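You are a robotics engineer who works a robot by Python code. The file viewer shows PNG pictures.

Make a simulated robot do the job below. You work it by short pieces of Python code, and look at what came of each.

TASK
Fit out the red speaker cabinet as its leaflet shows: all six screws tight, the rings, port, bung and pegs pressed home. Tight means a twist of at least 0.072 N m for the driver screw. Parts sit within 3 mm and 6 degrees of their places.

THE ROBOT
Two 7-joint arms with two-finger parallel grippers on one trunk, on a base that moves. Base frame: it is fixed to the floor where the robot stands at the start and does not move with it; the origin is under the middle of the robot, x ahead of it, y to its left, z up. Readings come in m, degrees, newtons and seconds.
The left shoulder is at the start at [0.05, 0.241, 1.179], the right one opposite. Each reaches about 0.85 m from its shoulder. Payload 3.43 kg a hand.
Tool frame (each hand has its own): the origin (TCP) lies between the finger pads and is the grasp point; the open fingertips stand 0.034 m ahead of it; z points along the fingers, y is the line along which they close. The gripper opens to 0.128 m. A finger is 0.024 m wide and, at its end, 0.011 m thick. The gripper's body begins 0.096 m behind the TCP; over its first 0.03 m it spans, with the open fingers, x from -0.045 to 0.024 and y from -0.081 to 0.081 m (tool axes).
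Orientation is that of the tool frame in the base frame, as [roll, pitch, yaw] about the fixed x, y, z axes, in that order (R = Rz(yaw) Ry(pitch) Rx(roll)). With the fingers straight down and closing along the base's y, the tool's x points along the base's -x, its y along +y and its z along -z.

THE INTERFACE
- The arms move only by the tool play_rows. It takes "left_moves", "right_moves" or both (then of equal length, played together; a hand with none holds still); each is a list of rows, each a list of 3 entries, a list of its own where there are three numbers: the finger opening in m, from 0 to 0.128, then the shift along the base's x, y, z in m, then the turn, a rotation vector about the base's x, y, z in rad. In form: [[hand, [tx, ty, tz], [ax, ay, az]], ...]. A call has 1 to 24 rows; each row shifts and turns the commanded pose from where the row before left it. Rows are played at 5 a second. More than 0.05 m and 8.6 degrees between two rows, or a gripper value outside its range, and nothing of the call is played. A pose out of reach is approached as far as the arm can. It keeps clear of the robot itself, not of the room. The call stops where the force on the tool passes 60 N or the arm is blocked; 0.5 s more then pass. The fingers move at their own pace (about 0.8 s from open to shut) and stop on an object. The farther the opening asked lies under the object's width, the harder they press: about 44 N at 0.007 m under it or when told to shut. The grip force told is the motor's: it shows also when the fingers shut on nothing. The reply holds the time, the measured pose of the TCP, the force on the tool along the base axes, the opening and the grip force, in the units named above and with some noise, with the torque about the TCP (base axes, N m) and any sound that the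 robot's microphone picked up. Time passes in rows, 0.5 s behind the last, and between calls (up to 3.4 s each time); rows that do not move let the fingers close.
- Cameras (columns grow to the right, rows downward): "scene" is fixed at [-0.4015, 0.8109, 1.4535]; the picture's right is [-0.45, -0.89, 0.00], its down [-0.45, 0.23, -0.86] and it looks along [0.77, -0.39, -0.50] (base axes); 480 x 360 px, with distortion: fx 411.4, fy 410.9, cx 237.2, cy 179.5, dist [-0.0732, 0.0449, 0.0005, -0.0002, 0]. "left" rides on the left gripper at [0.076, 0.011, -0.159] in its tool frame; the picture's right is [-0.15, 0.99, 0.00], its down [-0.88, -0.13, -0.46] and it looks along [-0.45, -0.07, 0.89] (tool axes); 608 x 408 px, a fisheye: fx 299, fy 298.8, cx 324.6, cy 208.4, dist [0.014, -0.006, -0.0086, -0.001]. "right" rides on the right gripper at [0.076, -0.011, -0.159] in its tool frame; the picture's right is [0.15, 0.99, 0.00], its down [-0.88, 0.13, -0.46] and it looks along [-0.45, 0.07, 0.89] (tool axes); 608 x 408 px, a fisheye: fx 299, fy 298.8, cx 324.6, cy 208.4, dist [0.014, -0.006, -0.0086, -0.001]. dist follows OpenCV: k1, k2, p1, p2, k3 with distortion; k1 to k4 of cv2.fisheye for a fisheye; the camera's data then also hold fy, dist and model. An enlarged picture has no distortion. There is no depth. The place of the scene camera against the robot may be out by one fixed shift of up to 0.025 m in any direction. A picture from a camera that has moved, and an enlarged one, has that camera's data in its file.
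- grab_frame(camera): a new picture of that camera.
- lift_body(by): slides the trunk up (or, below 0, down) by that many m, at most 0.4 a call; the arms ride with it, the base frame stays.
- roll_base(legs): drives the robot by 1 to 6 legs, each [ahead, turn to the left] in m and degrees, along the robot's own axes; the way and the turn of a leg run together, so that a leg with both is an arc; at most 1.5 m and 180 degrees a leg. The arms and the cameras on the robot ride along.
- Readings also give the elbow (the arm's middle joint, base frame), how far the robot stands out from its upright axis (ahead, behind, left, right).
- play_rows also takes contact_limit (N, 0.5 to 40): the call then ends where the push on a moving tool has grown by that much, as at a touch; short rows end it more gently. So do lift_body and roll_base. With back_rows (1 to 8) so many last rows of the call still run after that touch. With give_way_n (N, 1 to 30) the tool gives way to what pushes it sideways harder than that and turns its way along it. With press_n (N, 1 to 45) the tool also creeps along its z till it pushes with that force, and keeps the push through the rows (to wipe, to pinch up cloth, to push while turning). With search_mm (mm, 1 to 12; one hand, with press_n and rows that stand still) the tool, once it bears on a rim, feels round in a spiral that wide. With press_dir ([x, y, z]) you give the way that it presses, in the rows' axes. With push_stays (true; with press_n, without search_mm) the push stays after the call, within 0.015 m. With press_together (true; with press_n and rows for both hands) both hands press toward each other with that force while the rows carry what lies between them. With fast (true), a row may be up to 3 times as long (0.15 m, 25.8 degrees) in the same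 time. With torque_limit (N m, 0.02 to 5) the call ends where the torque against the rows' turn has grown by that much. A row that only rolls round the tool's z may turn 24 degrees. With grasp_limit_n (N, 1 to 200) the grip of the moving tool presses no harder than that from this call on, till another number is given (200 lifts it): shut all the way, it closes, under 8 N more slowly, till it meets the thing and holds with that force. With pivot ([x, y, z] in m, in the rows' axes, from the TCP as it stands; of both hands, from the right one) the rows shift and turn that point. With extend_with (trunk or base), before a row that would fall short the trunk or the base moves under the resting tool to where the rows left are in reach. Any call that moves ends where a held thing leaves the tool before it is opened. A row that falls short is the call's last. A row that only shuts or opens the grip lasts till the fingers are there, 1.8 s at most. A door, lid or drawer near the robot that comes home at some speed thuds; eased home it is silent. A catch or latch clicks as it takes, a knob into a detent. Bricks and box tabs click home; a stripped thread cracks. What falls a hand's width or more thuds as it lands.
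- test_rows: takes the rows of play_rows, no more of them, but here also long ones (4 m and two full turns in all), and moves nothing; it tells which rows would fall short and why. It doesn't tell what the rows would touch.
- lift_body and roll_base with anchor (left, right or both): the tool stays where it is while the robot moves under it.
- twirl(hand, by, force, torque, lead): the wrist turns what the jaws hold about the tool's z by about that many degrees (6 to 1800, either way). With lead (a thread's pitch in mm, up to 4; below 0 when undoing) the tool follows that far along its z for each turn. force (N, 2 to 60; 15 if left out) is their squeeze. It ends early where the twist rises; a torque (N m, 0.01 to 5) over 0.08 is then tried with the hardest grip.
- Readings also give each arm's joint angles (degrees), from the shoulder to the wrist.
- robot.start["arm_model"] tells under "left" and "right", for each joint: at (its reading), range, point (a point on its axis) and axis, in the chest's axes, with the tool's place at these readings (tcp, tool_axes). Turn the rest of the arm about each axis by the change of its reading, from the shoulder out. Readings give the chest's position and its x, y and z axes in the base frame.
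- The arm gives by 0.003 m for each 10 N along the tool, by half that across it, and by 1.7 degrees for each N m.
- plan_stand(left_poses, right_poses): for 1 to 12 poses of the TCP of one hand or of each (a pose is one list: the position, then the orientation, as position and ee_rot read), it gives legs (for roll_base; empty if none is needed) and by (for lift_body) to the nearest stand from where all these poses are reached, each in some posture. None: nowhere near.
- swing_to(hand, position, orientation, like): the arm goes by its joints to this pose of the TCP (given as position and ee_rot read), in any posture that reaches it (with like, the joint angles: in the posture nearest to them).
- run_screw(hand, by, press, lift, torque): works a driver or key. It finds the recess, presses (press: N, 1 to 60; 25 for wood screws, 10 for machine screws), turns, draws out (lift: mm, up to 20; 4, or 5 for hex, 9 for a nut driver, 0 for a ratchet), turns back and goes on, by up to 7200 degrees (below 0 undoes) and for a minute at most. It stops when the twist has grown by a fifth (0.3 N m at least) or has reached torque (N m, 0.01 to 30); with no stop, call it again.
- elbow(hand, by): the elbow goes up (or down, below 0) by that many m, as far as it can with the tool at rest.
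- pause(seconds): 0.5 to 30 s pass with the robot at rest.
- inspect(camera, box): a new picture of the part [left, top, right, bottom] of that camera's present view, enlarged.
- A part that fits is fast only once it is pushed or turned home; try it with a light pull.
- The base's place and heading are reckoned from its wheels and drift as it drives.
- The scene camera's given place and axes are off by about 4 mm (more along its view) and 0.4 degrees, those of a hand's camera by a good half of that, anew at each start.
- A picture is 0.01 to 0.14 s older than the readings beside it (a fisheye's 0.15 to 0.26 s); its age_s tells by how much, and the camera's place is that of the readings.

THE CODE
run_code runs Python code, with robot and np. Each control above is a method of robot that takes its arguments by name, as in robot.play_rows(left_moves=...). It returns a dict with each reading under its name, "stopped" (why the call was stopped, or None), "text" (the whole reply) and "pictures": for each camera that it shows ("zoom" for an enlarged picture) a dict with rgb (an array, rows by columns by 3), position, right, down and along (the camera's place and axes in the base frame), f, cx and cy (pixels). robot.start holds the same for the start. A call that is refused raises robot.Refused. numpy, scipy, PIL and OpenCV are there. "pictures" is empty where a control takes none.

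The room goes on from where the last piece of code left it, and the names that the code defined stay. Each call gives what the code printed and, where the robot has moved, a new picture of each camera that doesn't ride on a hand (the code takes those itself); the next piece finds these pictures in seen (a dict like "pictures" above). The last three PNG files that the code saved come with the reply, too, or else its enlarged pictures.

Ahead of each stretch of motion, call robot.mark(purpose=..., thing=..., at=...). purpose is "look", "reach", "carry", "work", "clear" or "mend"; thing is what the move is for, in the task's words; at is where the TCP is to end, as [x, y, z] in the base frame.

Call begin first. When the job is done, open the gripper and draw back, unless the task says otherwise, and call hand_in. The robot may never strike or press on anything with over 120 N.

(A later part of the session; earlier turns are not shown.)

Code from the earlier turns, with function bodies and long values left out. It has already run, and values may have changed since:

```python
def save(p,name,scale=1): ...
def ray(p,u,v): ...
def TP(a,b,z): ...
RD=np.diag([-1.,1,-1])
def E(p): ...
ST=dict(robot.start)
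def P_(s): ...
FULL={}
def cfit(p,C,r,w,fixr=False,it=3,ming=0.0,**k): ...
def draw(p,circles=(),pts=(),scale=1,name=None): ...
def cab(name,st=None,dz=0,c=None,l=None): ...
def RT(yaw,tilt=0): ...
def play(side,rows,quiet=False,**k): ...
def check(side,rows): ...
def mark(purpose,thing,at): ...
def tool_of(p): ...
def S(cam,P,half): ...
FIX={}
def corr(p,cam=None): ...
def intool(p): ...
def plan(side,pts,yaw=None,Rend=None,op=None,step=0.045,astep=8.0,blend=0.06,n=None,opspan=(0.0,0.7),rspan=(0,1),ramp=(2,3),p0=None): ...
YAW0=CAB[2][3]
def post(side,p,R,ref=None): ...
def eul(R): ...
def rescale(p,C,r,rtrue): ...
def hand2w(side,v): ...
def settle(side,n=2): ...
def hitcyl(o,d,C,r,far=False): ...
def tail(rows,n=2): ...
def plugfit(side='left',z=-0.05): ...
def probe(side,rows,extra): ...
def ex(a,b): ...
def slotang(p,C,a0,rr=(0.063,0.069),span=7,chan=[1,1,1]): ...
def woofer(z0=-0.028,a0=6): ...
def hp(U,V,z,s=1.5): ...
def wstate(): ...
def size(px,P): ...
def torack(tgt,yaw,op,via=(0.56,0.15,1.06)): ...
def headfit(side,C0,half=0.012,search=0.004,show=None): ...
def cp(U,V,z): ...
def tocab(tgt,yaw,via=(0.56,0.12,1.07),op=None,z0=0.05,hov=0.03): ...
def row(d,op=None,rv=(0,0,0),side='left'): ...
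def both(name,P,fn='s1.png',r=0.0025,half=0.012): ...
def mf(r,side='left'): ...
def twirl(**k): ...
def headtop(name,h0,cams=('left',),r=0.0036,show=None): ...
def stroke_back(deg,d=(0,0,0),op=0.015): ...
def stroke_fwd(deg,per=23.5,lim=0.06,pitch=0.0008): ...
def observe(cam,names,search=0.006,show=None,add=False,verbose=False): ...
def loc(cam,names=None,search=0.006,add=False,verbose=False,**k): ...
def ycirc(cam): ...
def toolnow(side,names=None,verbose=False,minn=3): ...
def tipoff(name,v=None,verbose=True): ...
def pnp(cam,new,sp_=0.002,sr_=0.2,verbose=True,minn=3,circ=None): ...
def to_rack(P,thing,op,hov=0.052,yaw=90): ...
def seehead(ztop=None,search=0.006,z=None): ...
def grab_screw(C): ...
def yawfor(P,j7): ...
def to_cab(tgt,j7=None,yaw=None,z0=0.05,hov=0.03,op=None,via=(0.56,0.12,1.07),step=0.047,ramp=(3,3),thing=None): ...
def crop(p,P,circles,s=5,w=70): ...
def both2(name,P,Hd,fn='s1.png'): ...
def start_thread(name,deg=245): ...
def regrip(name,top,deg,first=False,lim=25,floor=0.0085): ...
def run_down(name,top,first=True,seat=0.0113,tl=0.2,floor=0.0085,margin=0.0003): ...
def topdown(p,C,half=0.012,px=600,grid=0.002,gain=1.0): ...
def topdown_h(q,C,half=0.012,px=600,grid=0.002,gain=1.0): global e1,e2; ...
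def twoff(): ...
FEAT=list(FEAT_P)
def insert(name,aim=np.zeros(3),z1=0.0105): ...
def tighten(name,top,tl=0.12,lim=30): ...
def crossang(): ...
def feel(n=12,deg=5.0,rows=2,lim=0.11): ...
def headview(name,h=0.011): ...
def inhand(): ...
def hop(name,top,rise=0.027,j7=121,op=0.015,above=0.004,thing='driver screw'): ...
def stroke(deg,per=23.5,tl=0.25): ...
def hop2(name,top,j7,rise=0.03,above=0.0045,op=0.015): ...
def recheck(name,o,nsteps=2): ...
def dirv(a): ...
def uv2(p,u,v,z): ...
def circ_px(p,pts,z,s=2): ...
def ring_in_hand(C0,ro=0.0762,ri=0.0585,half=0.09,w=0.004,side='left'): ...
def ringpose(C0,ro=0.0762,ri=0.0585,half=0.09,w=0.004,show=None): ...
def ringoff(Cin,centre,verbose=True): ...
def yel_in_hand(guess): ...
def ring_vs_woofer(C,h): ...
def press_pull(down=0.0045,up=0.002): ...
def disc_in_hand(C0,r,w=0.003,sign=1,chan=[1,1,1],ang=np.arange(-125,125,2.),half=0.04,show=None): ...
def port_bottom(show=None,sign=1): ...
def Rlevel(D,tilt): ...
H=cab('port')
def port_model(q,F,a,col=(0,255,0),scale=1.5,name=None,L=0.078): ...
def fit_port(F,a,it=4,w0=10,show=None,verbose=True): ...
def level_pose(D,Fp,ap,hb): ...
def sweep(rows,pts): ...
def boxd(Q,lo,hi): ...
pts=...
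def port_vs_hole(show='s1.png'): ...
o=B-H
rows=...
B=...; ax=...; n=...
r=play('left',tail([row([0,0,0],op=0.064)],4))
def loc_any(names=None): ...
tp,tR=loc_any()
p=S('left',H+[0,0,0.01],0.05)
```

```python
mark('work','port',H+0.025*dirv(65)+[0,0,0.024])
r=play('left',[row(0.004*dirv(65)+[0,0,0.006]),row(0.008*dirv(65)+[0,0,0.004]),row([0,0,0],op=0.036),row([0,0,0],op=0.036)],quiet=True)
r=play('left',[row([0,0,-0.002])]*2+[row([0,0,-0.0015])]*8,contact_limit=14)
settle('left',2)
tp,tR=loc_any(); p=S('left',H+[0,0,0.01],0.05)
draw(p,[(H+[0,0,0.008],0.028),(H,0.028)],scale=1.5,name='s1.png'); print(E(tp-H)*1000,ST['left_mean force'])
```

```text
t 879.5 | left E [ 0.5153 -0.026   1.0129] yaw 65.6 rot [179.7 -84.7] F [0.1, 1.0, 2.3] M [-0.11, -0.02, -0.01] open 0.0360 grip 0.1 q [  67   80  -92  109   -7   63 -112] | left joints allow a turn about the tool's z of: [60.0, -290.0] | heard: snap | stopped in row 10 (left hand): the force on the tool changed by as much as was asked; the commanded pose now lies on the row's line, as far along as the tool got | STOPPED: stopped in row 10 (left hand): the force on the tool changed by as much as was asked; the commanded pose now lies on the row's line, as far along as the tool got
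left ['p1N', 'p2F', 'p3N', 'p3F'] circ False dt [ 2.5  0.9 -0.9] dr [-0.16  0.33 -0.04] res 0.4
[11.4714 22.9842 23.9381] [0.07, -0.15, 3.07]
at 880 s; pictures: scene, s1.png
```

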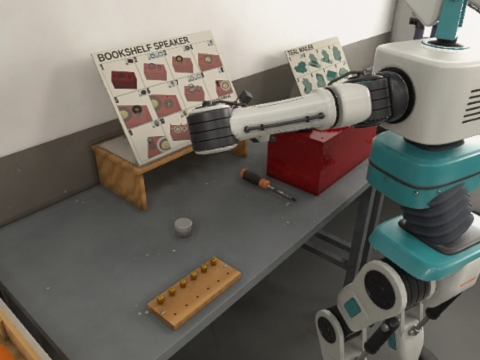

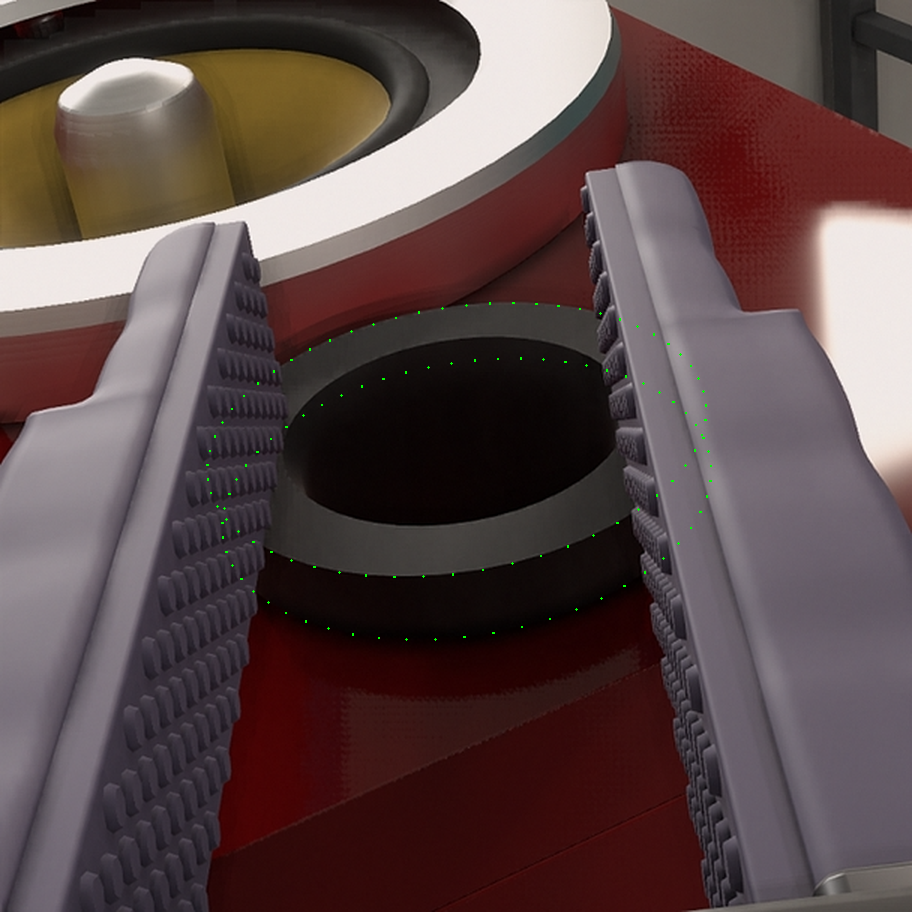

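```python
BG=TP(0.566,0.364,0.855); g=BG+[0,0,0.023]; mark('reach','bung',g); p0=P_('left')
rows=plan('left',[p0+[0,0,0.06],TP(0.545,0.09,1.085),TP(0.565,0.32,1.0),g+[0,0,0.075],g+[0,0,0.035]],Rend=RT(85),op=0.064,blend=0.06,step=0.04,astep=8.2,ramp=(3,3),rspan=(0.06,0.8),opspan=(0.1,1))
pts2=pts[36:]; Q=sweep(rows,pts2)
print(len(rows),check('left',rows),'cabinet',np.round(boxd(Q,[0.415,-0.39,0.82],[0.597,-0.008,0.9889]).min(1)[::3],3),'stand',boxd(Q,[0.70,-0.08,0.82],[0.95,0.38,0.96]).min(),'max e1',Q[...,0].max())
assert check('left',rows)
r=play('left',rows); assert not r['stopped']; settle('left',3)
FIX.pop('left',None); p=S('left',BG-[0,0,0.01],0.04); draw(p,[(BG,0.022)],scale=1.5,name='s1.png')
r_=robot.inspect(camera='scene',box=[153,203,213,248]); save(r_['pictures']['zoom'],'s2.png',2)
```

```text
20 True cabinet [0.012 0.023 0.041 0.058 0.066 0.068 0.079 0.099 0.117 0.138 0.164 0.193 0.223 0.254 0.259 0.26  0.268 0.272 0.271 0.268] stand 0.04664449178918313 max e1 0.6922008962650151
t 884.4 | left E [0.5671 0.3648 0.9141] yaw 85.3 rot [180.    0.4] F [-0.6, -0.3, 1.0] M [0.02, 0.0, 0.0] open 0.0643 grip 0.0 q [ 74 110 -84 110 -88  80 -75] | left joints allow a turn about the tool's z of: [90.0, -240.0]
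at 885 s; pictures: scene, s1.png, s2.png
```

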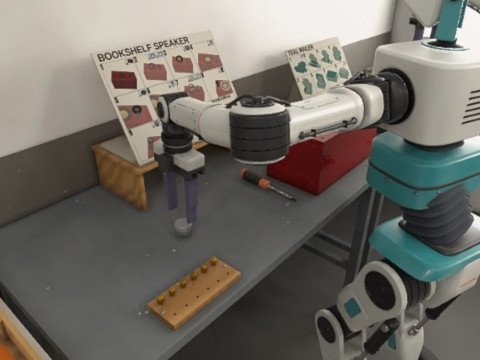

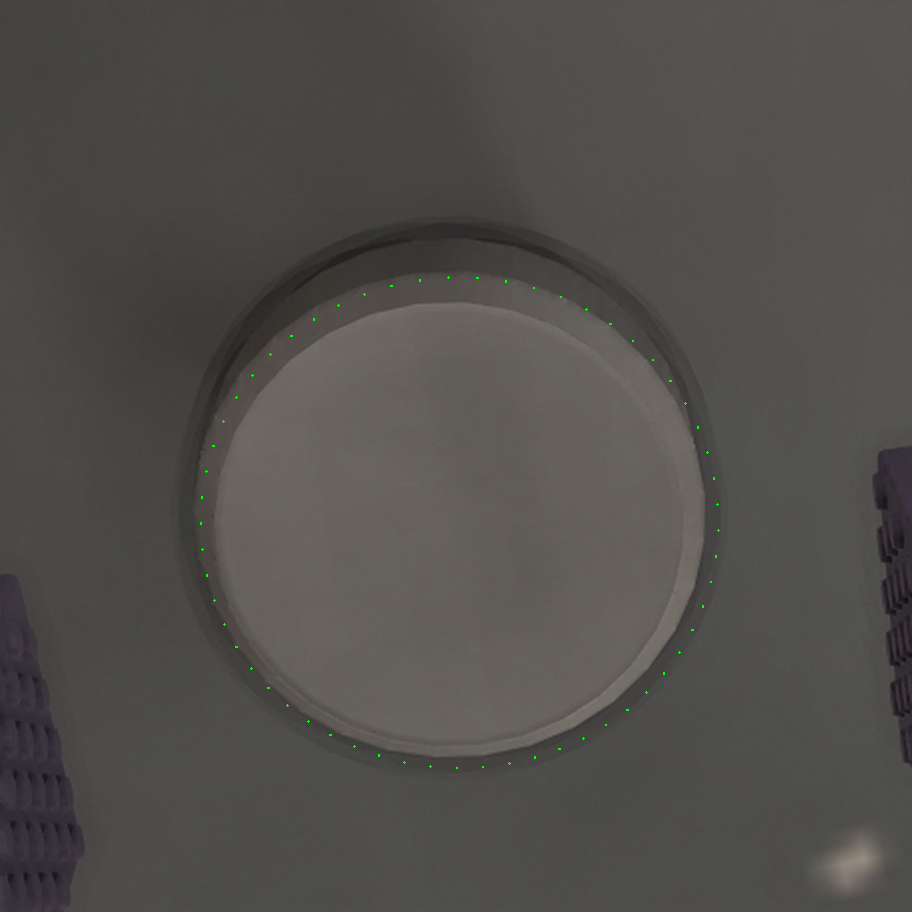

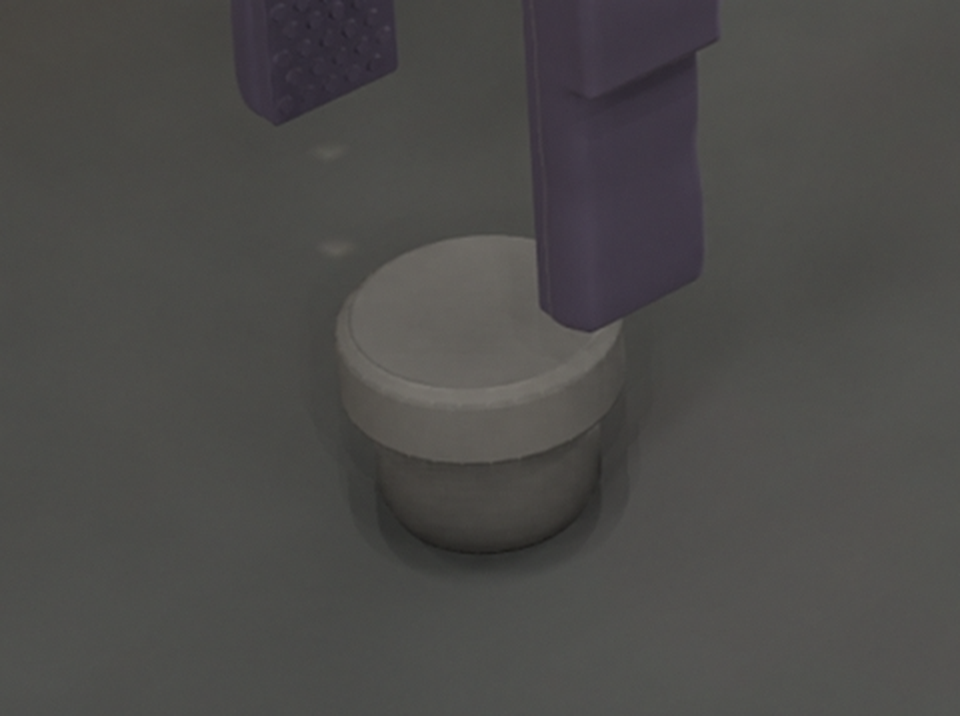

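```python
z_=dict(r_['pictures']['zoom']); z_['cam']='scene'; ps=corr(z_)
Cb,rb_=circ_px(p,[(215,525),(450,303),(684,510),(455,746)],0.855,s=1.5)
Cb,rb_,res,fr,_=cfit(p,Cb,rb_,0.0006,n=120,smooth=0.8); print('top face',E(Cb),rb_,res,fr)
Cc,rc_,res,fr,_=cfit(p,Cb-[0,0,0.0015],rb_+0.0015,0.0008,ang=YAW0+85+np.arange(-100,60,2.),chan=[1,1,1],sign=-1); print('chamfer foot',E(Cc),rc_,res,fr)
for z in (0.852,0.855,0.858):
    Cs,rs=circ_px(ps,[(349,318),(490,235),(470,388),(400,373),(560,365)],z)
    def lowz(u,v,r):
        o_,d_=ray(ps,u/2,v/2); az=(ps['position']-Cs)*[1,1,0]; az/=np.linalg.norm(az); P=Cs+az*r
        t=np.linalg.norm((P-o_)[:2])/np.linalg.norm(d_[:2]); return (o_+d_*t)[2]
    k=(p['position'][2]-z)/(p['position'][2]-0.855)
    print(z,'r scene %.4f'%rs,'r left %.4f'%(rb_*k),'head t %.4f'%(z-lowz(478,463,rs+0.0015)),'H %.4f'%(z-lowz(488,552,(rs+0.0015)*222/290*1.01-0.0005)),'stem r %.4f'%((rs+0.0015)*222/290*1.01))
```

```text
top face [0.5669 0.3637 0.855 ] 0.019895203471829402 0.035831079646853406 0.8983050847457628
chamfer foot [0.5668 0.3638 0.8535] 0.021604409867412792 0.03765520598259485 1.0
0.852 r scene 0.0201 r left 0.0202 head t 0.0134 H 0.0350 stem r 0.0167
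0.855 r scene 0.0200 r left 0.0199 head t 0.0133 H 0.0348 stem r 0.0166
0.858 r scene 0.0199 r left 0.0196 head t 0.0133 H 0.0346 stem r 0.0165
at 885 s; pictures: none, as the robot has not moved
```

```python
tp,tR=tool_of(p); v=RD@tR.T@(rescale(p,Cb,rb_,0.020)-tp); print(v)
want=np.array([0,0,-0.0228]); d=hand2w('left',v-want)
r=play('left',tail([row([d[0],d[1],d[2]*0.2]),row([0,0,d[2]*0.35]),row([0,0,d[2]*0.3]),row([0,0,d[2]*0.15])],3))
def bung_in_hand(C0,show=None,w=0.003,sign=-1):
    q=intool(S('left',P_('left')+hand2w('left',C0),0.035))
    C,r_,res,fr,Q=cfit(q,C0-[0,0,0.0015],0.0216,w,ang=np.arange(-72,72,2.),chan=[1,1,1],sign=sign,ming=0.3,fixr=True)
    C2,r2,res2,fr2,Q=cfit(q,C+[0,0,0.0015],0.020,0.0007,n=120,smooth=0.8); C2=rescale(q,C2,r2,0.020)
    print('centre',np.round(C*1000,2),'| by size',np.round(C2*1000,2),'res %.2f %.2f fr %.2f'%(res,res2,fr2))
    if show: draw(q,[(C2,0.020),(C2-[0,0,0.013],0.0216),(C2-[0,0,0.0345],0.0165)],scale=1.5,name=show)
    return C2
C=bung_in_hand(want,'s1.png')
```

```text
[-0.0006 -0.0013 -0.06  ]
t 886.6 | left E [0.5662 0.3626 0.8759] yaw 85.3 rot [180.    0.4] F [-0.3, -0.4, -0.5] M [-0.02, 0.0, -0.03] open 0.0643 grip 0.0 q [ 72 109 -89 109 -90  73 -74] | left_mean force: [0.32, -0.36, 0.05] | right_mean force: [-0.09, -0.04, -0.24] | left joints allow a turn about the tool's z of: [90.0, -240.0]
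centre [  0.2   -0.71 -24.3 ] | by size [ -0.17  -0.82 -22.23] res 0.06 0.05 fr 0.86
at 887 s; pictures: scene, s1.png
```

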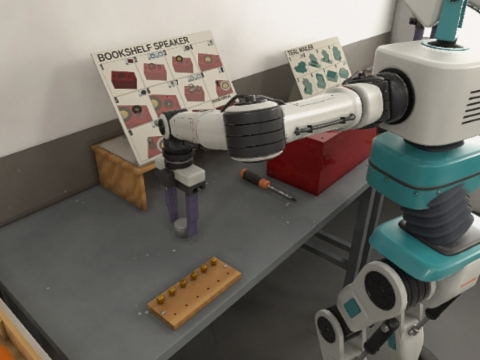

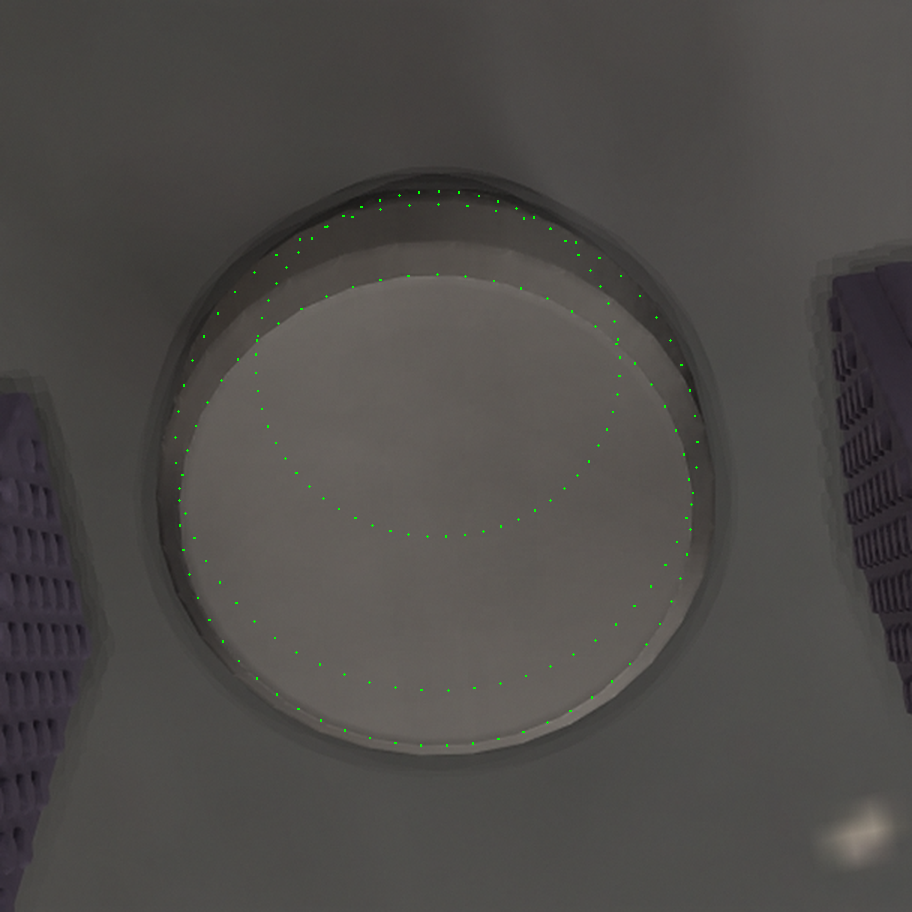

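```python
d=hand2w('left',[C[0],C[1],0.0013])
r=play('left',[row(d),row([0,0,0],op=0.032),row([0,0,0],op=0.032)])
C=bung_in_hand(np.array([0,0,-0.0232]),w=0.0015)
mark('carry','bung',H+[0,0,0.0445])
r=play('left',tail([row([0,0,z]) for z in (0.0015,0.003,0.005,0.007,0.008,0.008,0.008,0.008,0.008,0.008,0.007,0.005,0.003)],1))
C=bung_in_hand(C,'s1.png',w=0.0015)
```

```text
t 887.7 | left E [0.5674 0.3636 0.8762] yaw 85.3 rot [180.    0.5] F [0.1, -0.1, -0.6] M [0.0, 0.0, 0.01] open 0.0420 grip 43.5 q [ 72 108 -89 108 -90  73 -74] | left_mean force: [-0.04, 0.23, 0.56] | right_mean force: [-0.18, 0.22, -0.26] | left joints allow a turn about the tool's z of: [90.0, -240.0]
centre [ -0.32   0.01 -24.7 ] | by size [ -0.06  -0.09 -23.8 ] res 0.04 0.04 fr 0.97
t 890.7 | left E [0.5688 0.3637 0.9575] yaw 85.3 rot [180.    0.4] F [0.0, 1.0, 0.2] M [-0.02, 0.0, 0.05] open 0.0420 grip 44.4 q [ 77 111 -78 110 -86  88 -75] | left joints allow a turn about the tool's z of: [90.0, -240.0]
centre [ -0.06   0.01 -25.3 ] | by size [ -0.12  -0.11 -23.78] res 0.03 0.04 fr 0.93
at 891 s; pictures: scene, s1.png
```

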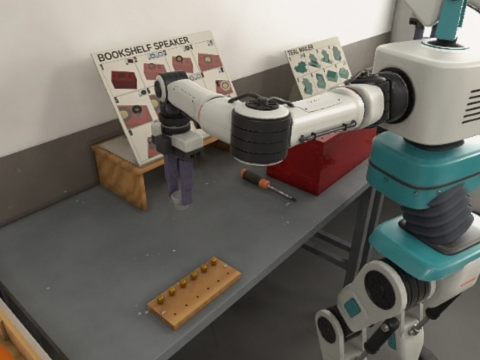

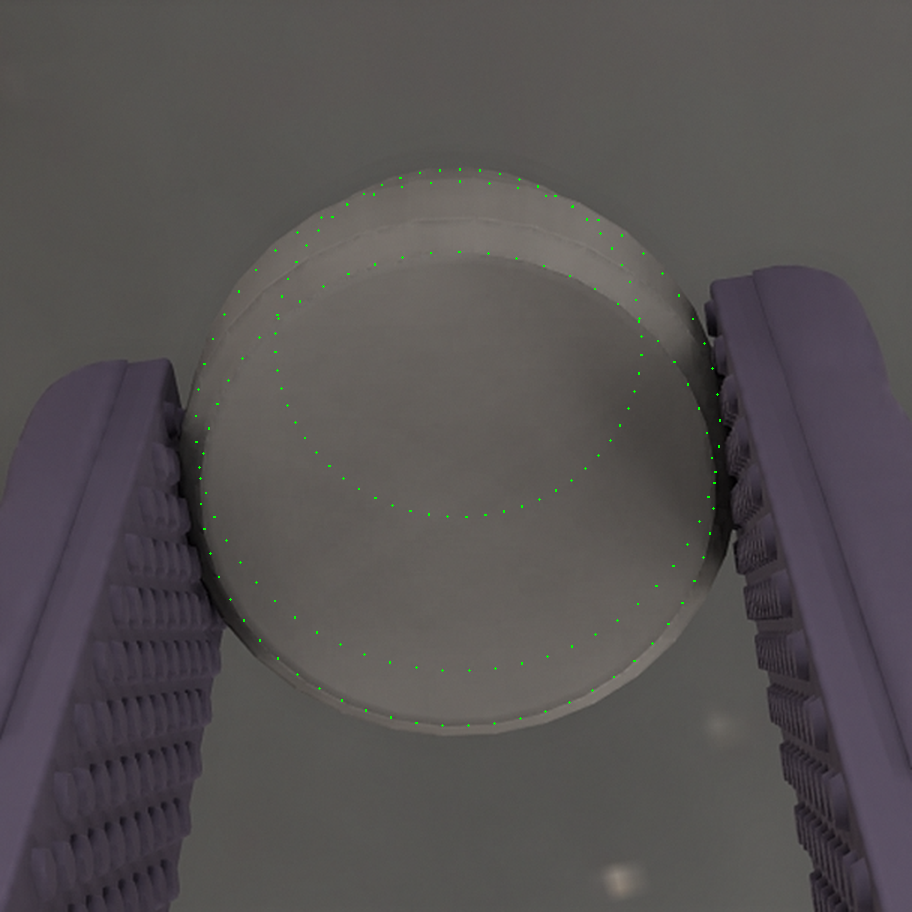

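```python
BUNG=C.copy(); BEND=BUNG-[0,0,0.035]
tgt=H+[0,0,0.008+0.010]-RT(88)@RD@BEND; p0=P_('left')
rows=plan('left',[TP(0.567,0.32,1.01),TP(0.545,0.10,1.095),tgt+[0,0,0.025],tgt],yaw=88,blend=0.08,step=0.027,ramp=(6,3))
print(len(rows)); assert check('left',rows)
r=play('left',rows); assert not r['stopped']; settle('left',2)
C=bung_in_hand(BUNG,'s1.png',w=0.0015)
o,c=ringoff(BEND,H)
draw(S('left',H+[0,0,0.015],0.05),[(H+[0,0,0.008],0.028),(c,0.0165)],scale=1.5,name='s2.png');
```

```text
22
t 895.5 | left E [ 0.505  -0.0467  1.0646] yaw 87.9 rot [180.   -0.3] F [0.3, -0.1, 0.1] M [0.01, -0.02, -0.01] open 0.0420 grip 44.1 q [104  45 -81 122 -71 100   8] | left joints allow a turn about the tool's z of: [180.0, -170.0]
centre [  0.03  -0.06 -25.28] | by size [ -0.17  -0.03 -23.58] res 0.06 0.05 fr 0.82
left ['p1N', 'p1F'] circ True dt [0.5 0.7 0.6] dr [-0.07 -0.06  0.1 ] res 0.3
   off [ 1.07  1.04 17.58] tilt [-0.32 -0.06] z by reading 17.1
at 896 s; pictures: scene, s1.png, s2.png
```

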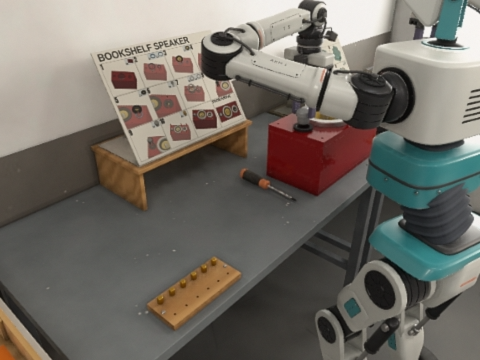

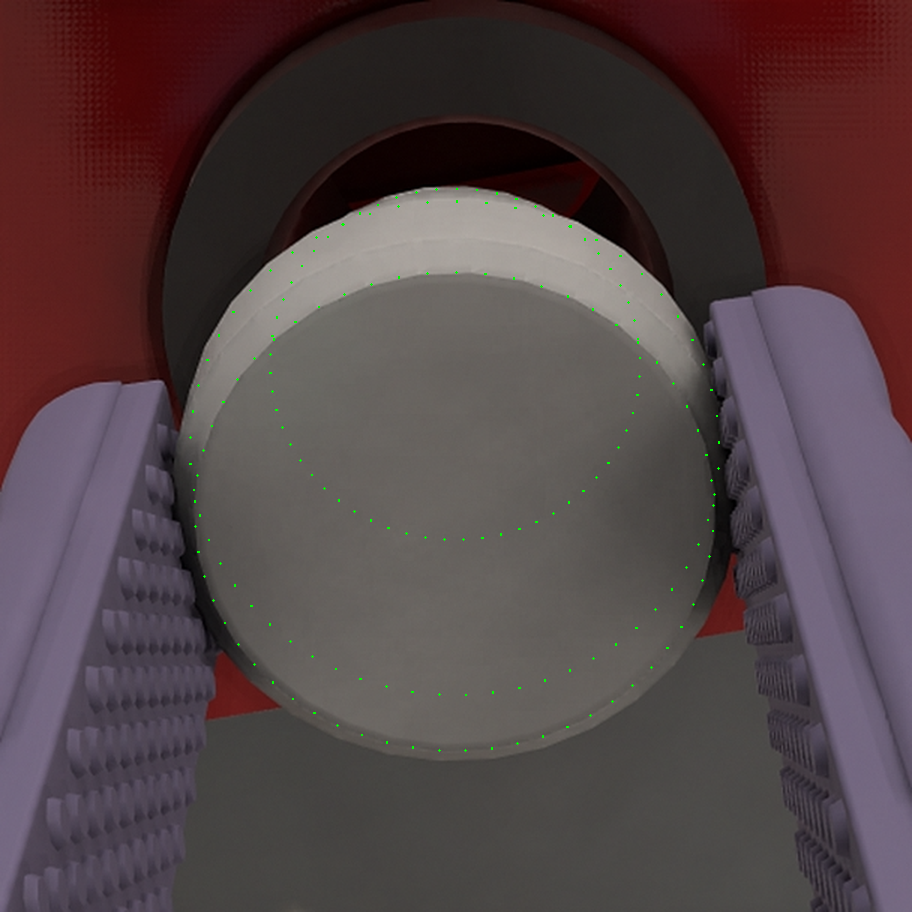

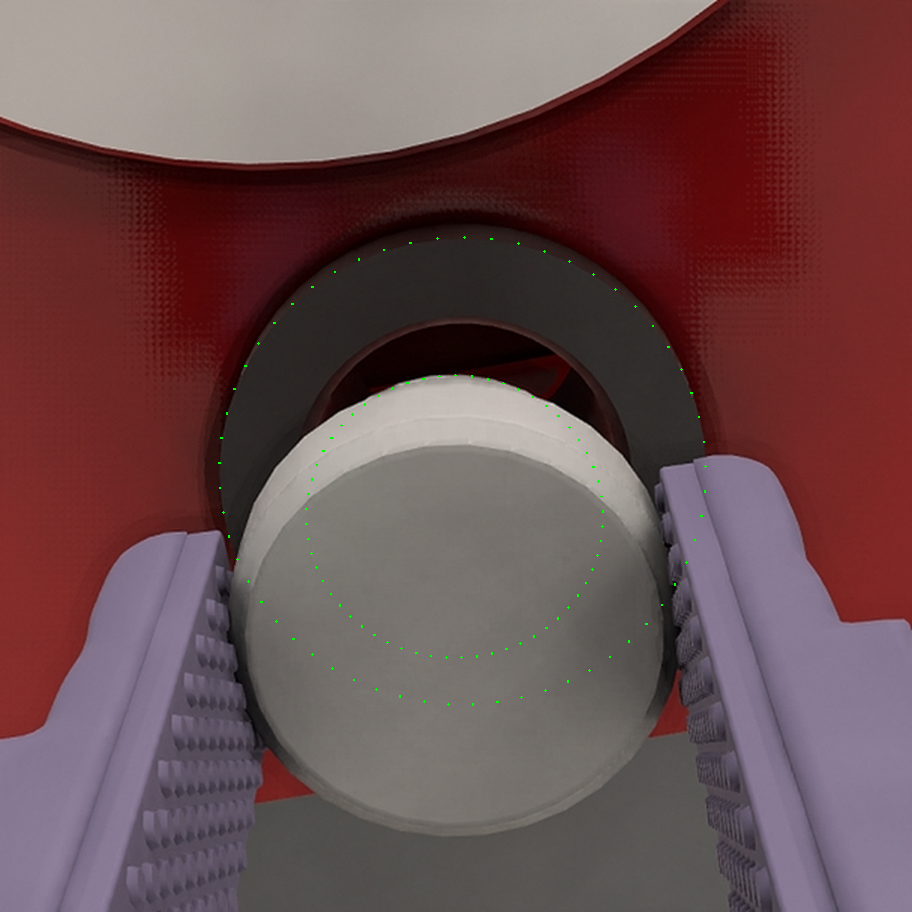

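```python
mark('work','bung',H+[0,0,0.0445])
r=play('left',tail([row([-o[0],-o[1],-0.003]),row([0,0,0.0105-o[2]+0.003])],3),quiet=True)
o,c=ringoff(BEND,H); assert np.hypot(*o[:2])<0.0015
rows=[row([-o[0]*0.7,-o[1]*0.7,-0.001]),row([0,0,-0.002])]+[row([0,0,-0.003])]*6+[row([0,0,-0.0015])]*5
r=play('left',tail(rows,1),contact_limit=6)
if r['stopped']: settle('left',1)
o,c=ringoff(BEND,H)
draw(S('left',H+[0,0,0.015],0.05),[(H+[0,0,0.008],0.028),(H+[0,0,0.021],0.020)],scale=1.5,name='s2.png');
```

```text
left ['p1N', 'p1F'] circ True dt [ 1.1  0.7 -0.4] dr [-0.05 -0.01  0.11] res 0.3
   off [ 0.93  0.43 10.63] tilt [-0.38 -0.11] z by reading 10.6
t 900.2 | left E [ 0.5039 -0.0478  1.0325] yaw 87.9 rot [-180.    0.] F [1.8, -0.1, 0.9] M [0.13, 0.09, 0.04] open 0.0420 grip 43.7 q [101  45 -83 124 -75  98   9] | left joints allow a turn about the tool's z of: [180.0, -170.0] | heard: snap | stopped in row 13 (left hand): the force on the tool changed by as much as was asked; the commanded pose now lies on the row's line, as far along as the tool got | STOPPED: stopped in row 13 (left hand): the force on the tool changed by as much as was asked; the commanded pose now lies on the row's line, as far along as the tool got
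left ['p1N', 'p1F'] circ True dt [ 2.1  0.8 -0.5] dr [-0.12  0.14  0.09] res 0.3
   off [  0.07   0.61 -14.65] tilt [-0.09 -0.08] z by reading -14.0
at 901 s; pictures: scene, s2.png
```

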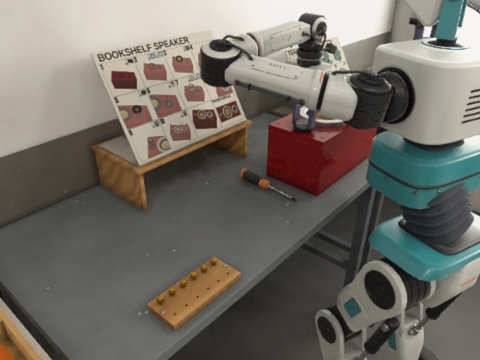

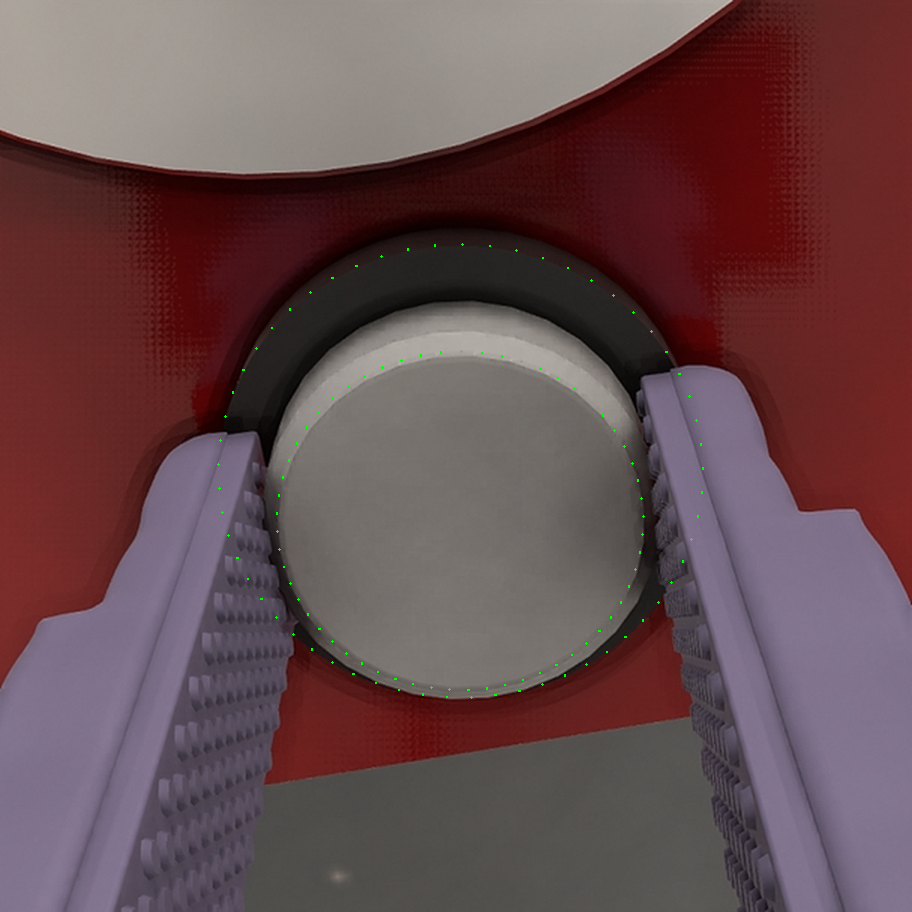

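```python
r=play('left',tail([row([0,0,0.0015])]*2,3),quiet=True); print('pull',mf(r),r.get('heard')); o,c=ringoff(BEND,H)
for nm in FEAT:
    P=cab(nm,dz=0.036); out=[]
    for yw in (90,135,180):
        q=post('left',P,RT(yw)); out.append(None if q is None else np.round(q).astype(int).tolist())
    print(nm,np.round(E(P),4),out)
print(ST['chest position'],ST['trunk travel left (down, up)'])
```

```text
pull [ 0.48 -0.39 -0.66] None
left ['p1N', 'p1F'] circ True dt [ 0.5  0.8 -1.2] dr [ 0.02 -0.    0.08] res 0.2
   off [ -0.68   0.77 -10.95] tilt [-0.14 -0.1 ] z by reading -11.0
p1N [ 0.4319 -0.0278  1.0249] [[103, 45, -83, 139, -71, 94, 25], [103, 45, -83, 139, -71, 94, 70], [103, 45, -83, 139, -71, 94, 115]]
p1F [ 0.5798 -0.0279  1.0249] [[99, 49, -86, 113, -80, 98, -4], [99, 49, -86, 113, -80, 98, 41], [99, 49, -86, 113, -80, 98, 86]]
p2N [ 0.4317 -0.2338  1.0249] [[99, 6, -84, 101, -80, 95, 27], [99, 6, -84, 101, -80, 95, 72], [99, 6, -84, 101, -80, 95, 117]]
p2F [ 0.5797 -0.2339  1.0249] [[99, 10, -88, 79, -82, 95, -1], [99, 10, -88, 79, -82, 95, 44], [99, 10, -88, 79, -82, 95, 89]]
p3N [ 0.4317 -0.3398  1.0249] [[100, -13, -85, 73, -82, 95, 17], [100, -13, -85, 73, -82, 95, 62], [100, -13, -85, 73, -82, 95, 107]]
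p3F [ 0.5797 -0.3399  1.0249] [[99, -13, -88, 44, -83, 96, -12], [99, -13, -88, 44, -83, 96, 33], [99, -13, -88, 44, -83, 96, 78]]
[0.1444, -0.0194, 1.179] [-0.349, 0.052]
at 902 s; pictures: scene, 3341_zoom.png, 3342_zoom.png, 3343_zoom.png
```

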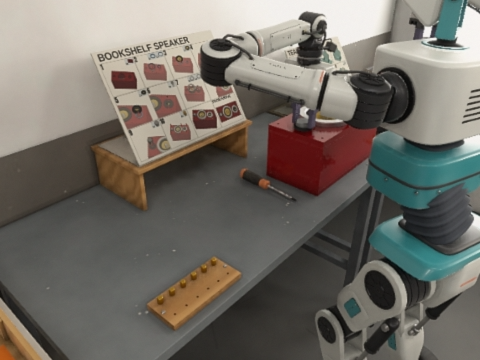

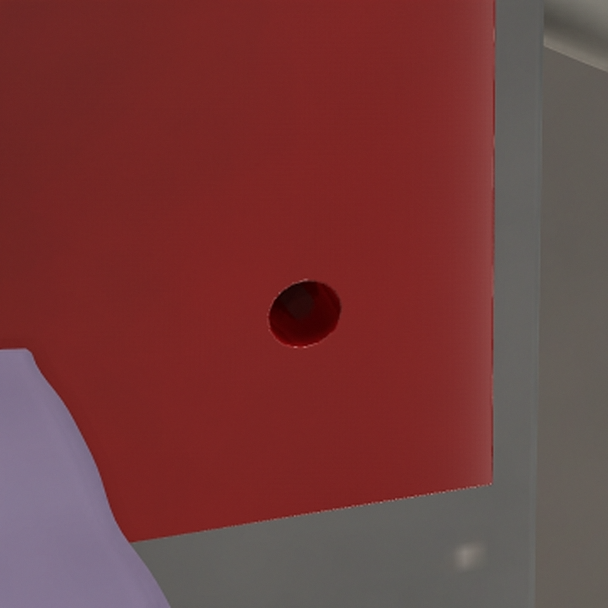

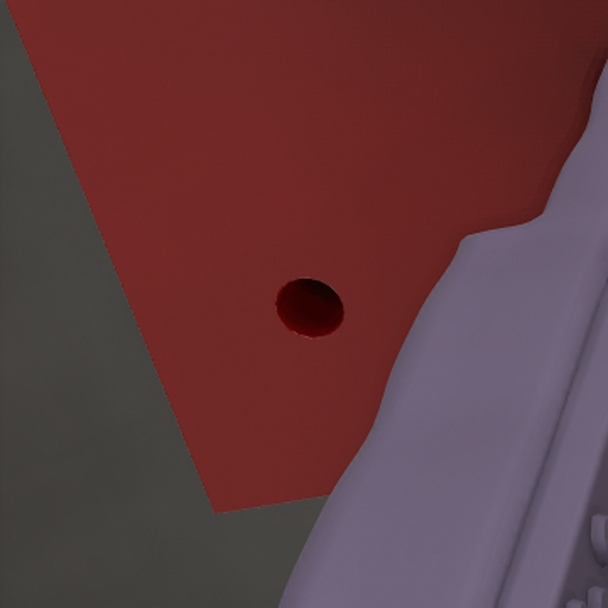

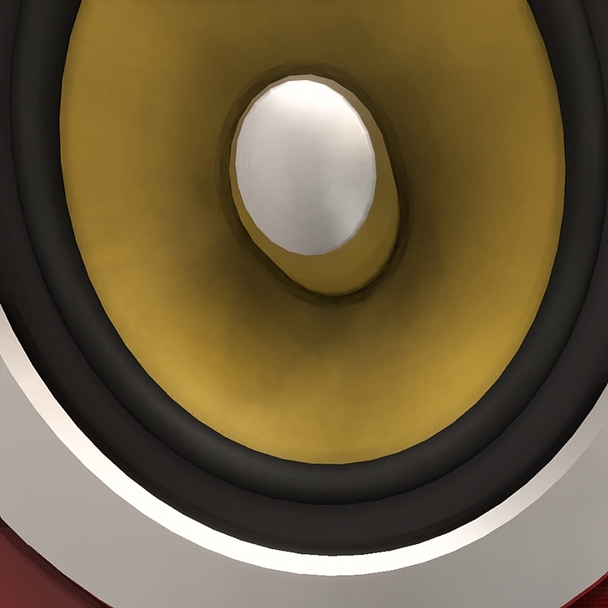

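```python
C=bung_in_hand(BUNG,'s1.png',w=0.002)
p=S('left',H+[0,0,0.015],0.04)
draw(p,[(H+[0,0,0.008],0.028),(H,0.028)],scale=1.5,name='s2.png');
r_=robot.inspect(camera='scene',box=[283,112,323,142]); save(r_['pictures']['zoom'],'s3.png',2)
```

```text
centre [ -0.01  -0.13 -25.28] | by size [ -0.23  -0.07 -23.49] res 0.07 0.04 fr 0.76
at 902 s; pictures: s1.png, s2.png, s3.png
```

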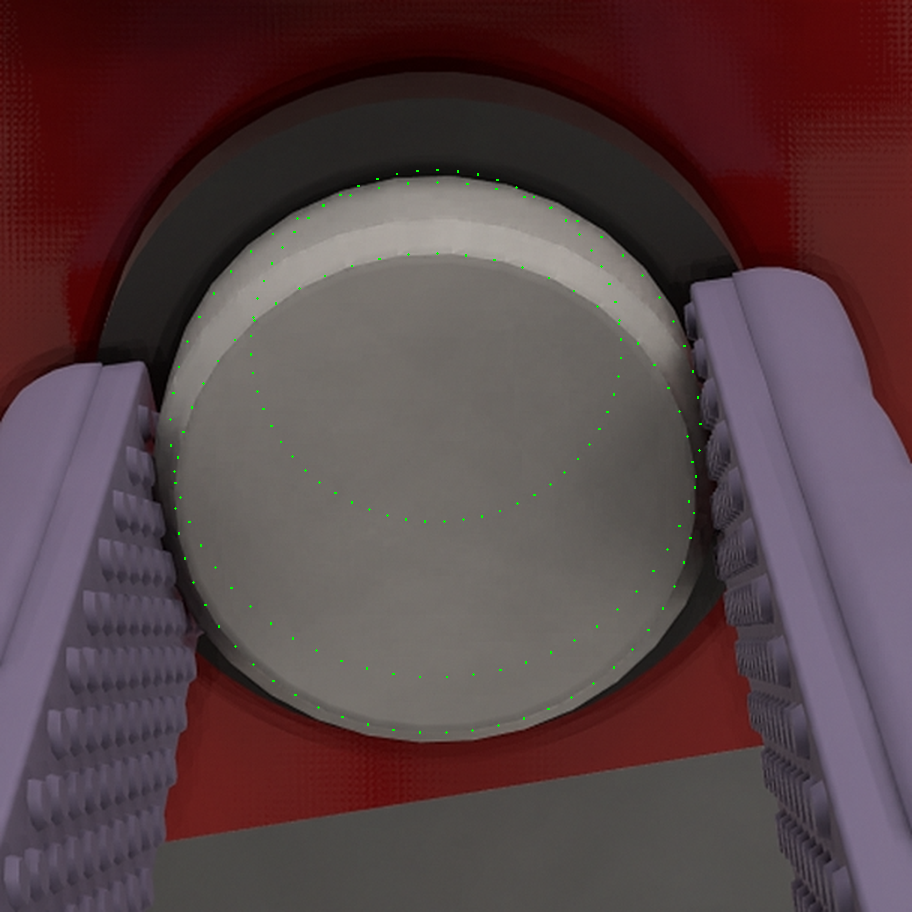

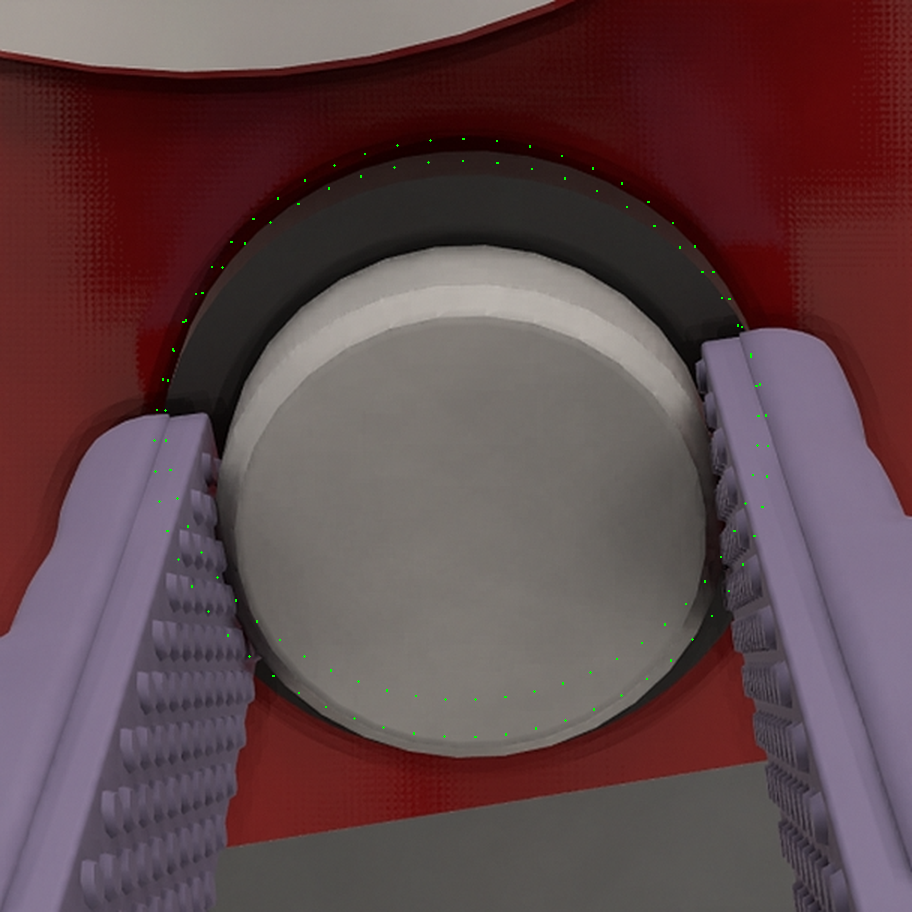

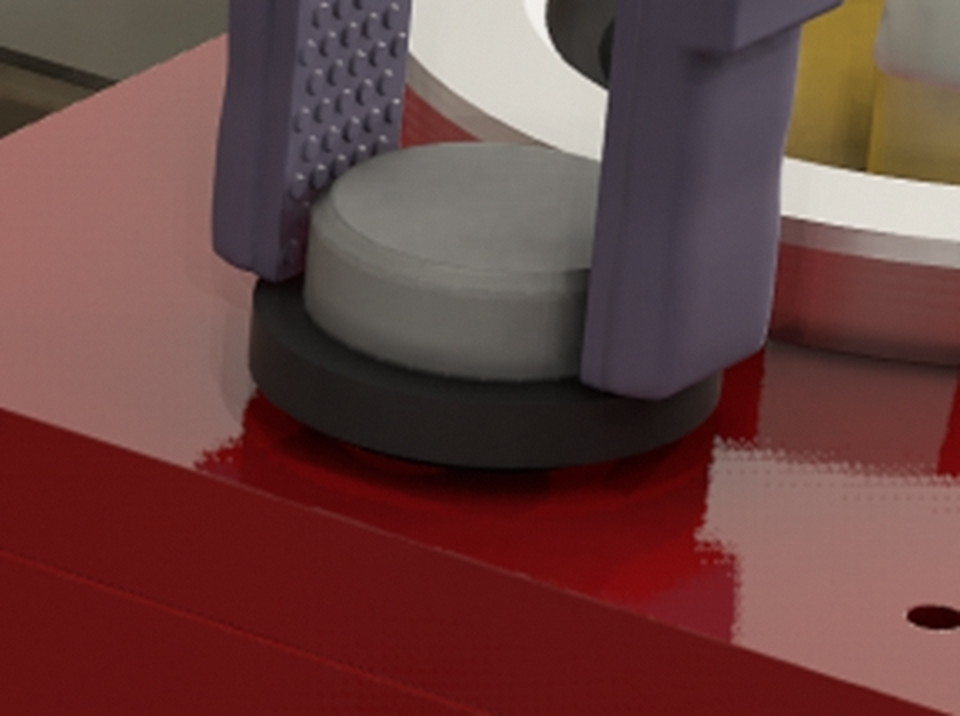

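```python
mark('mend','port',H+[0,0,0.0445])
r=play('left',tail([row([0,0,0.004]),row([0,0,0.007]),row([0,0,0.007]),row([0,0,0.004])],2)); o,c=ringoff(BEND,H)
rows=[row([-o[0]*0.5,-o[1]*0.5,-0.003])]+[row([0,0,-0.004])]*4+[row([0,0,-0.002])]*8
r=play('left',tail(rows,1),contact_limit=15)
settle('left',1); o,c=ringoff(BEND,H)
r_=robot.inspect(camera='scene',box=[283,112,323,142]); save(r_['pictures']['zoom'],'s3.png',2)
```

```text
t 903.2 | left E [ 0.5057 -0.048   1.0586] yaw 87.9 rot [-179.9   -0.1] F [0.5, 0.3, 0.8] M [-0.03, 0.0, 0.0] open 0.0420 grip 43.6 q [103  45 -80 123 -72 100   9] | left_mean force: [-0.29, 0.09, -0.29] | right_mean force: [0.08, 0.02, -0.2] | left joints allow a turn about the tool's z of: [180.0, -170.0]
left ['p1N', 'p1F'] circ True dt [ 0.   0.9 -0.7] dr [0.02 0.02 0.16] res 0.1
   off [-0.63  0.82 10.72] tilt [-0.12 -0.11] z by reading 10.9
t 906.2 | left E [ 0.5038 -0.0474  1.0332] yaw 87.9 rot [-179.8    0. ] F [0.9, 2.3, 1.8] M [0.1, -0.03, 0.04] open 0.0420 grip 43.5 q [100  45 -82 124 -76  98  10] | left joints allow a turn about the tool's z of: [180.0, -190.0] | stopped in row 13 (left hand): the force on the tool changed by as much as was asked; the commanded pose now lies on the row's line, as far along as the tool got | STOPPED: stopped in row 13 (left hand): the force on the tool changed by as much as was asked; the commanded pose now lies on the row's line, as far along as the tool got
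left ['p1N', 'p1F'] circ True dt [ 0.7 -0.1 -1.2] dr [-0.12 -0.02  0.09] res 0.2
   off [ -0.14   0.09 -14.62] tilt [ 0.02 -0.17] z by reading -14.5
at 907 s; pictures: scene, s3.png
```

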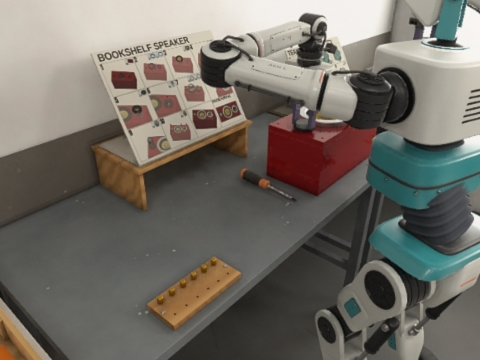

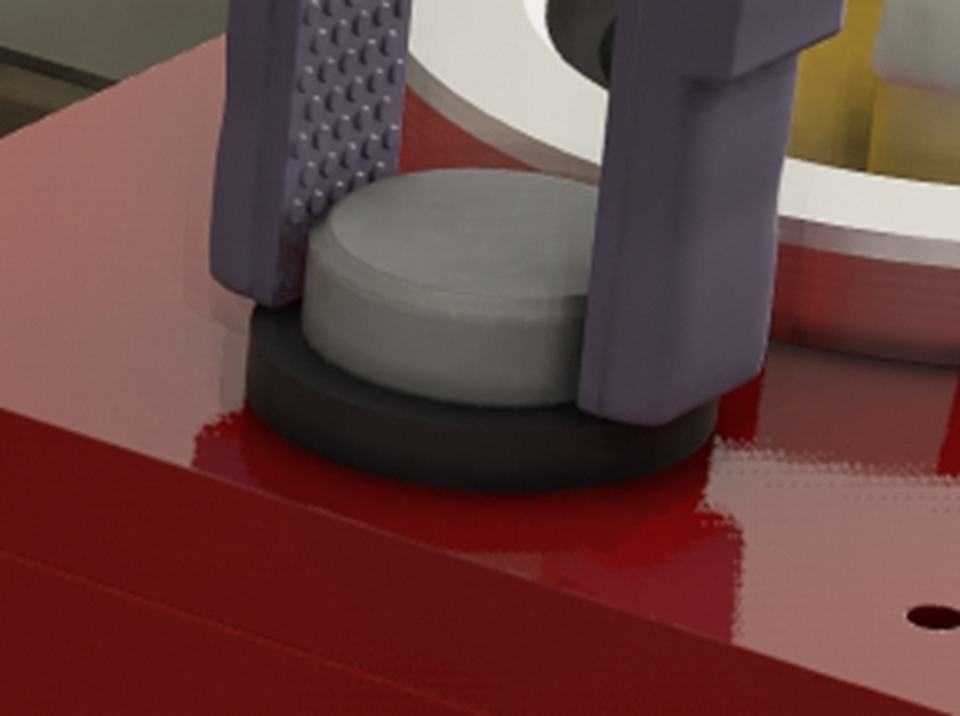

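```python
def pull_test(steps=3,dz=0.0008,stop=-2.2):
    z0=toolnow('left')[0][2]
    for i in range(steps):
        r=play('left',tail([row([0,0,dz])],3),quiet=True); F=mf(r); z=toolnow('left')[0][2]
        print('pull',F,'rose %.2f'%((z-z0)*1000),r.get('heard'))
        if F[2]<stop: return True
        if z-z0>0.0012: return False
    return None
print(pull_test(4))
```

```text
pull [1.18 2.01 0.62] rose -0.01 None
pull [1.03 0.21 0.14] rose 1.17 None
pull [ 0.67  0.03 -0.54] rose 1.88 None
False
at 909 s; pictures: scene, 3377_zoom.png, 3378_zoom.png, 3379_zoom.png
```

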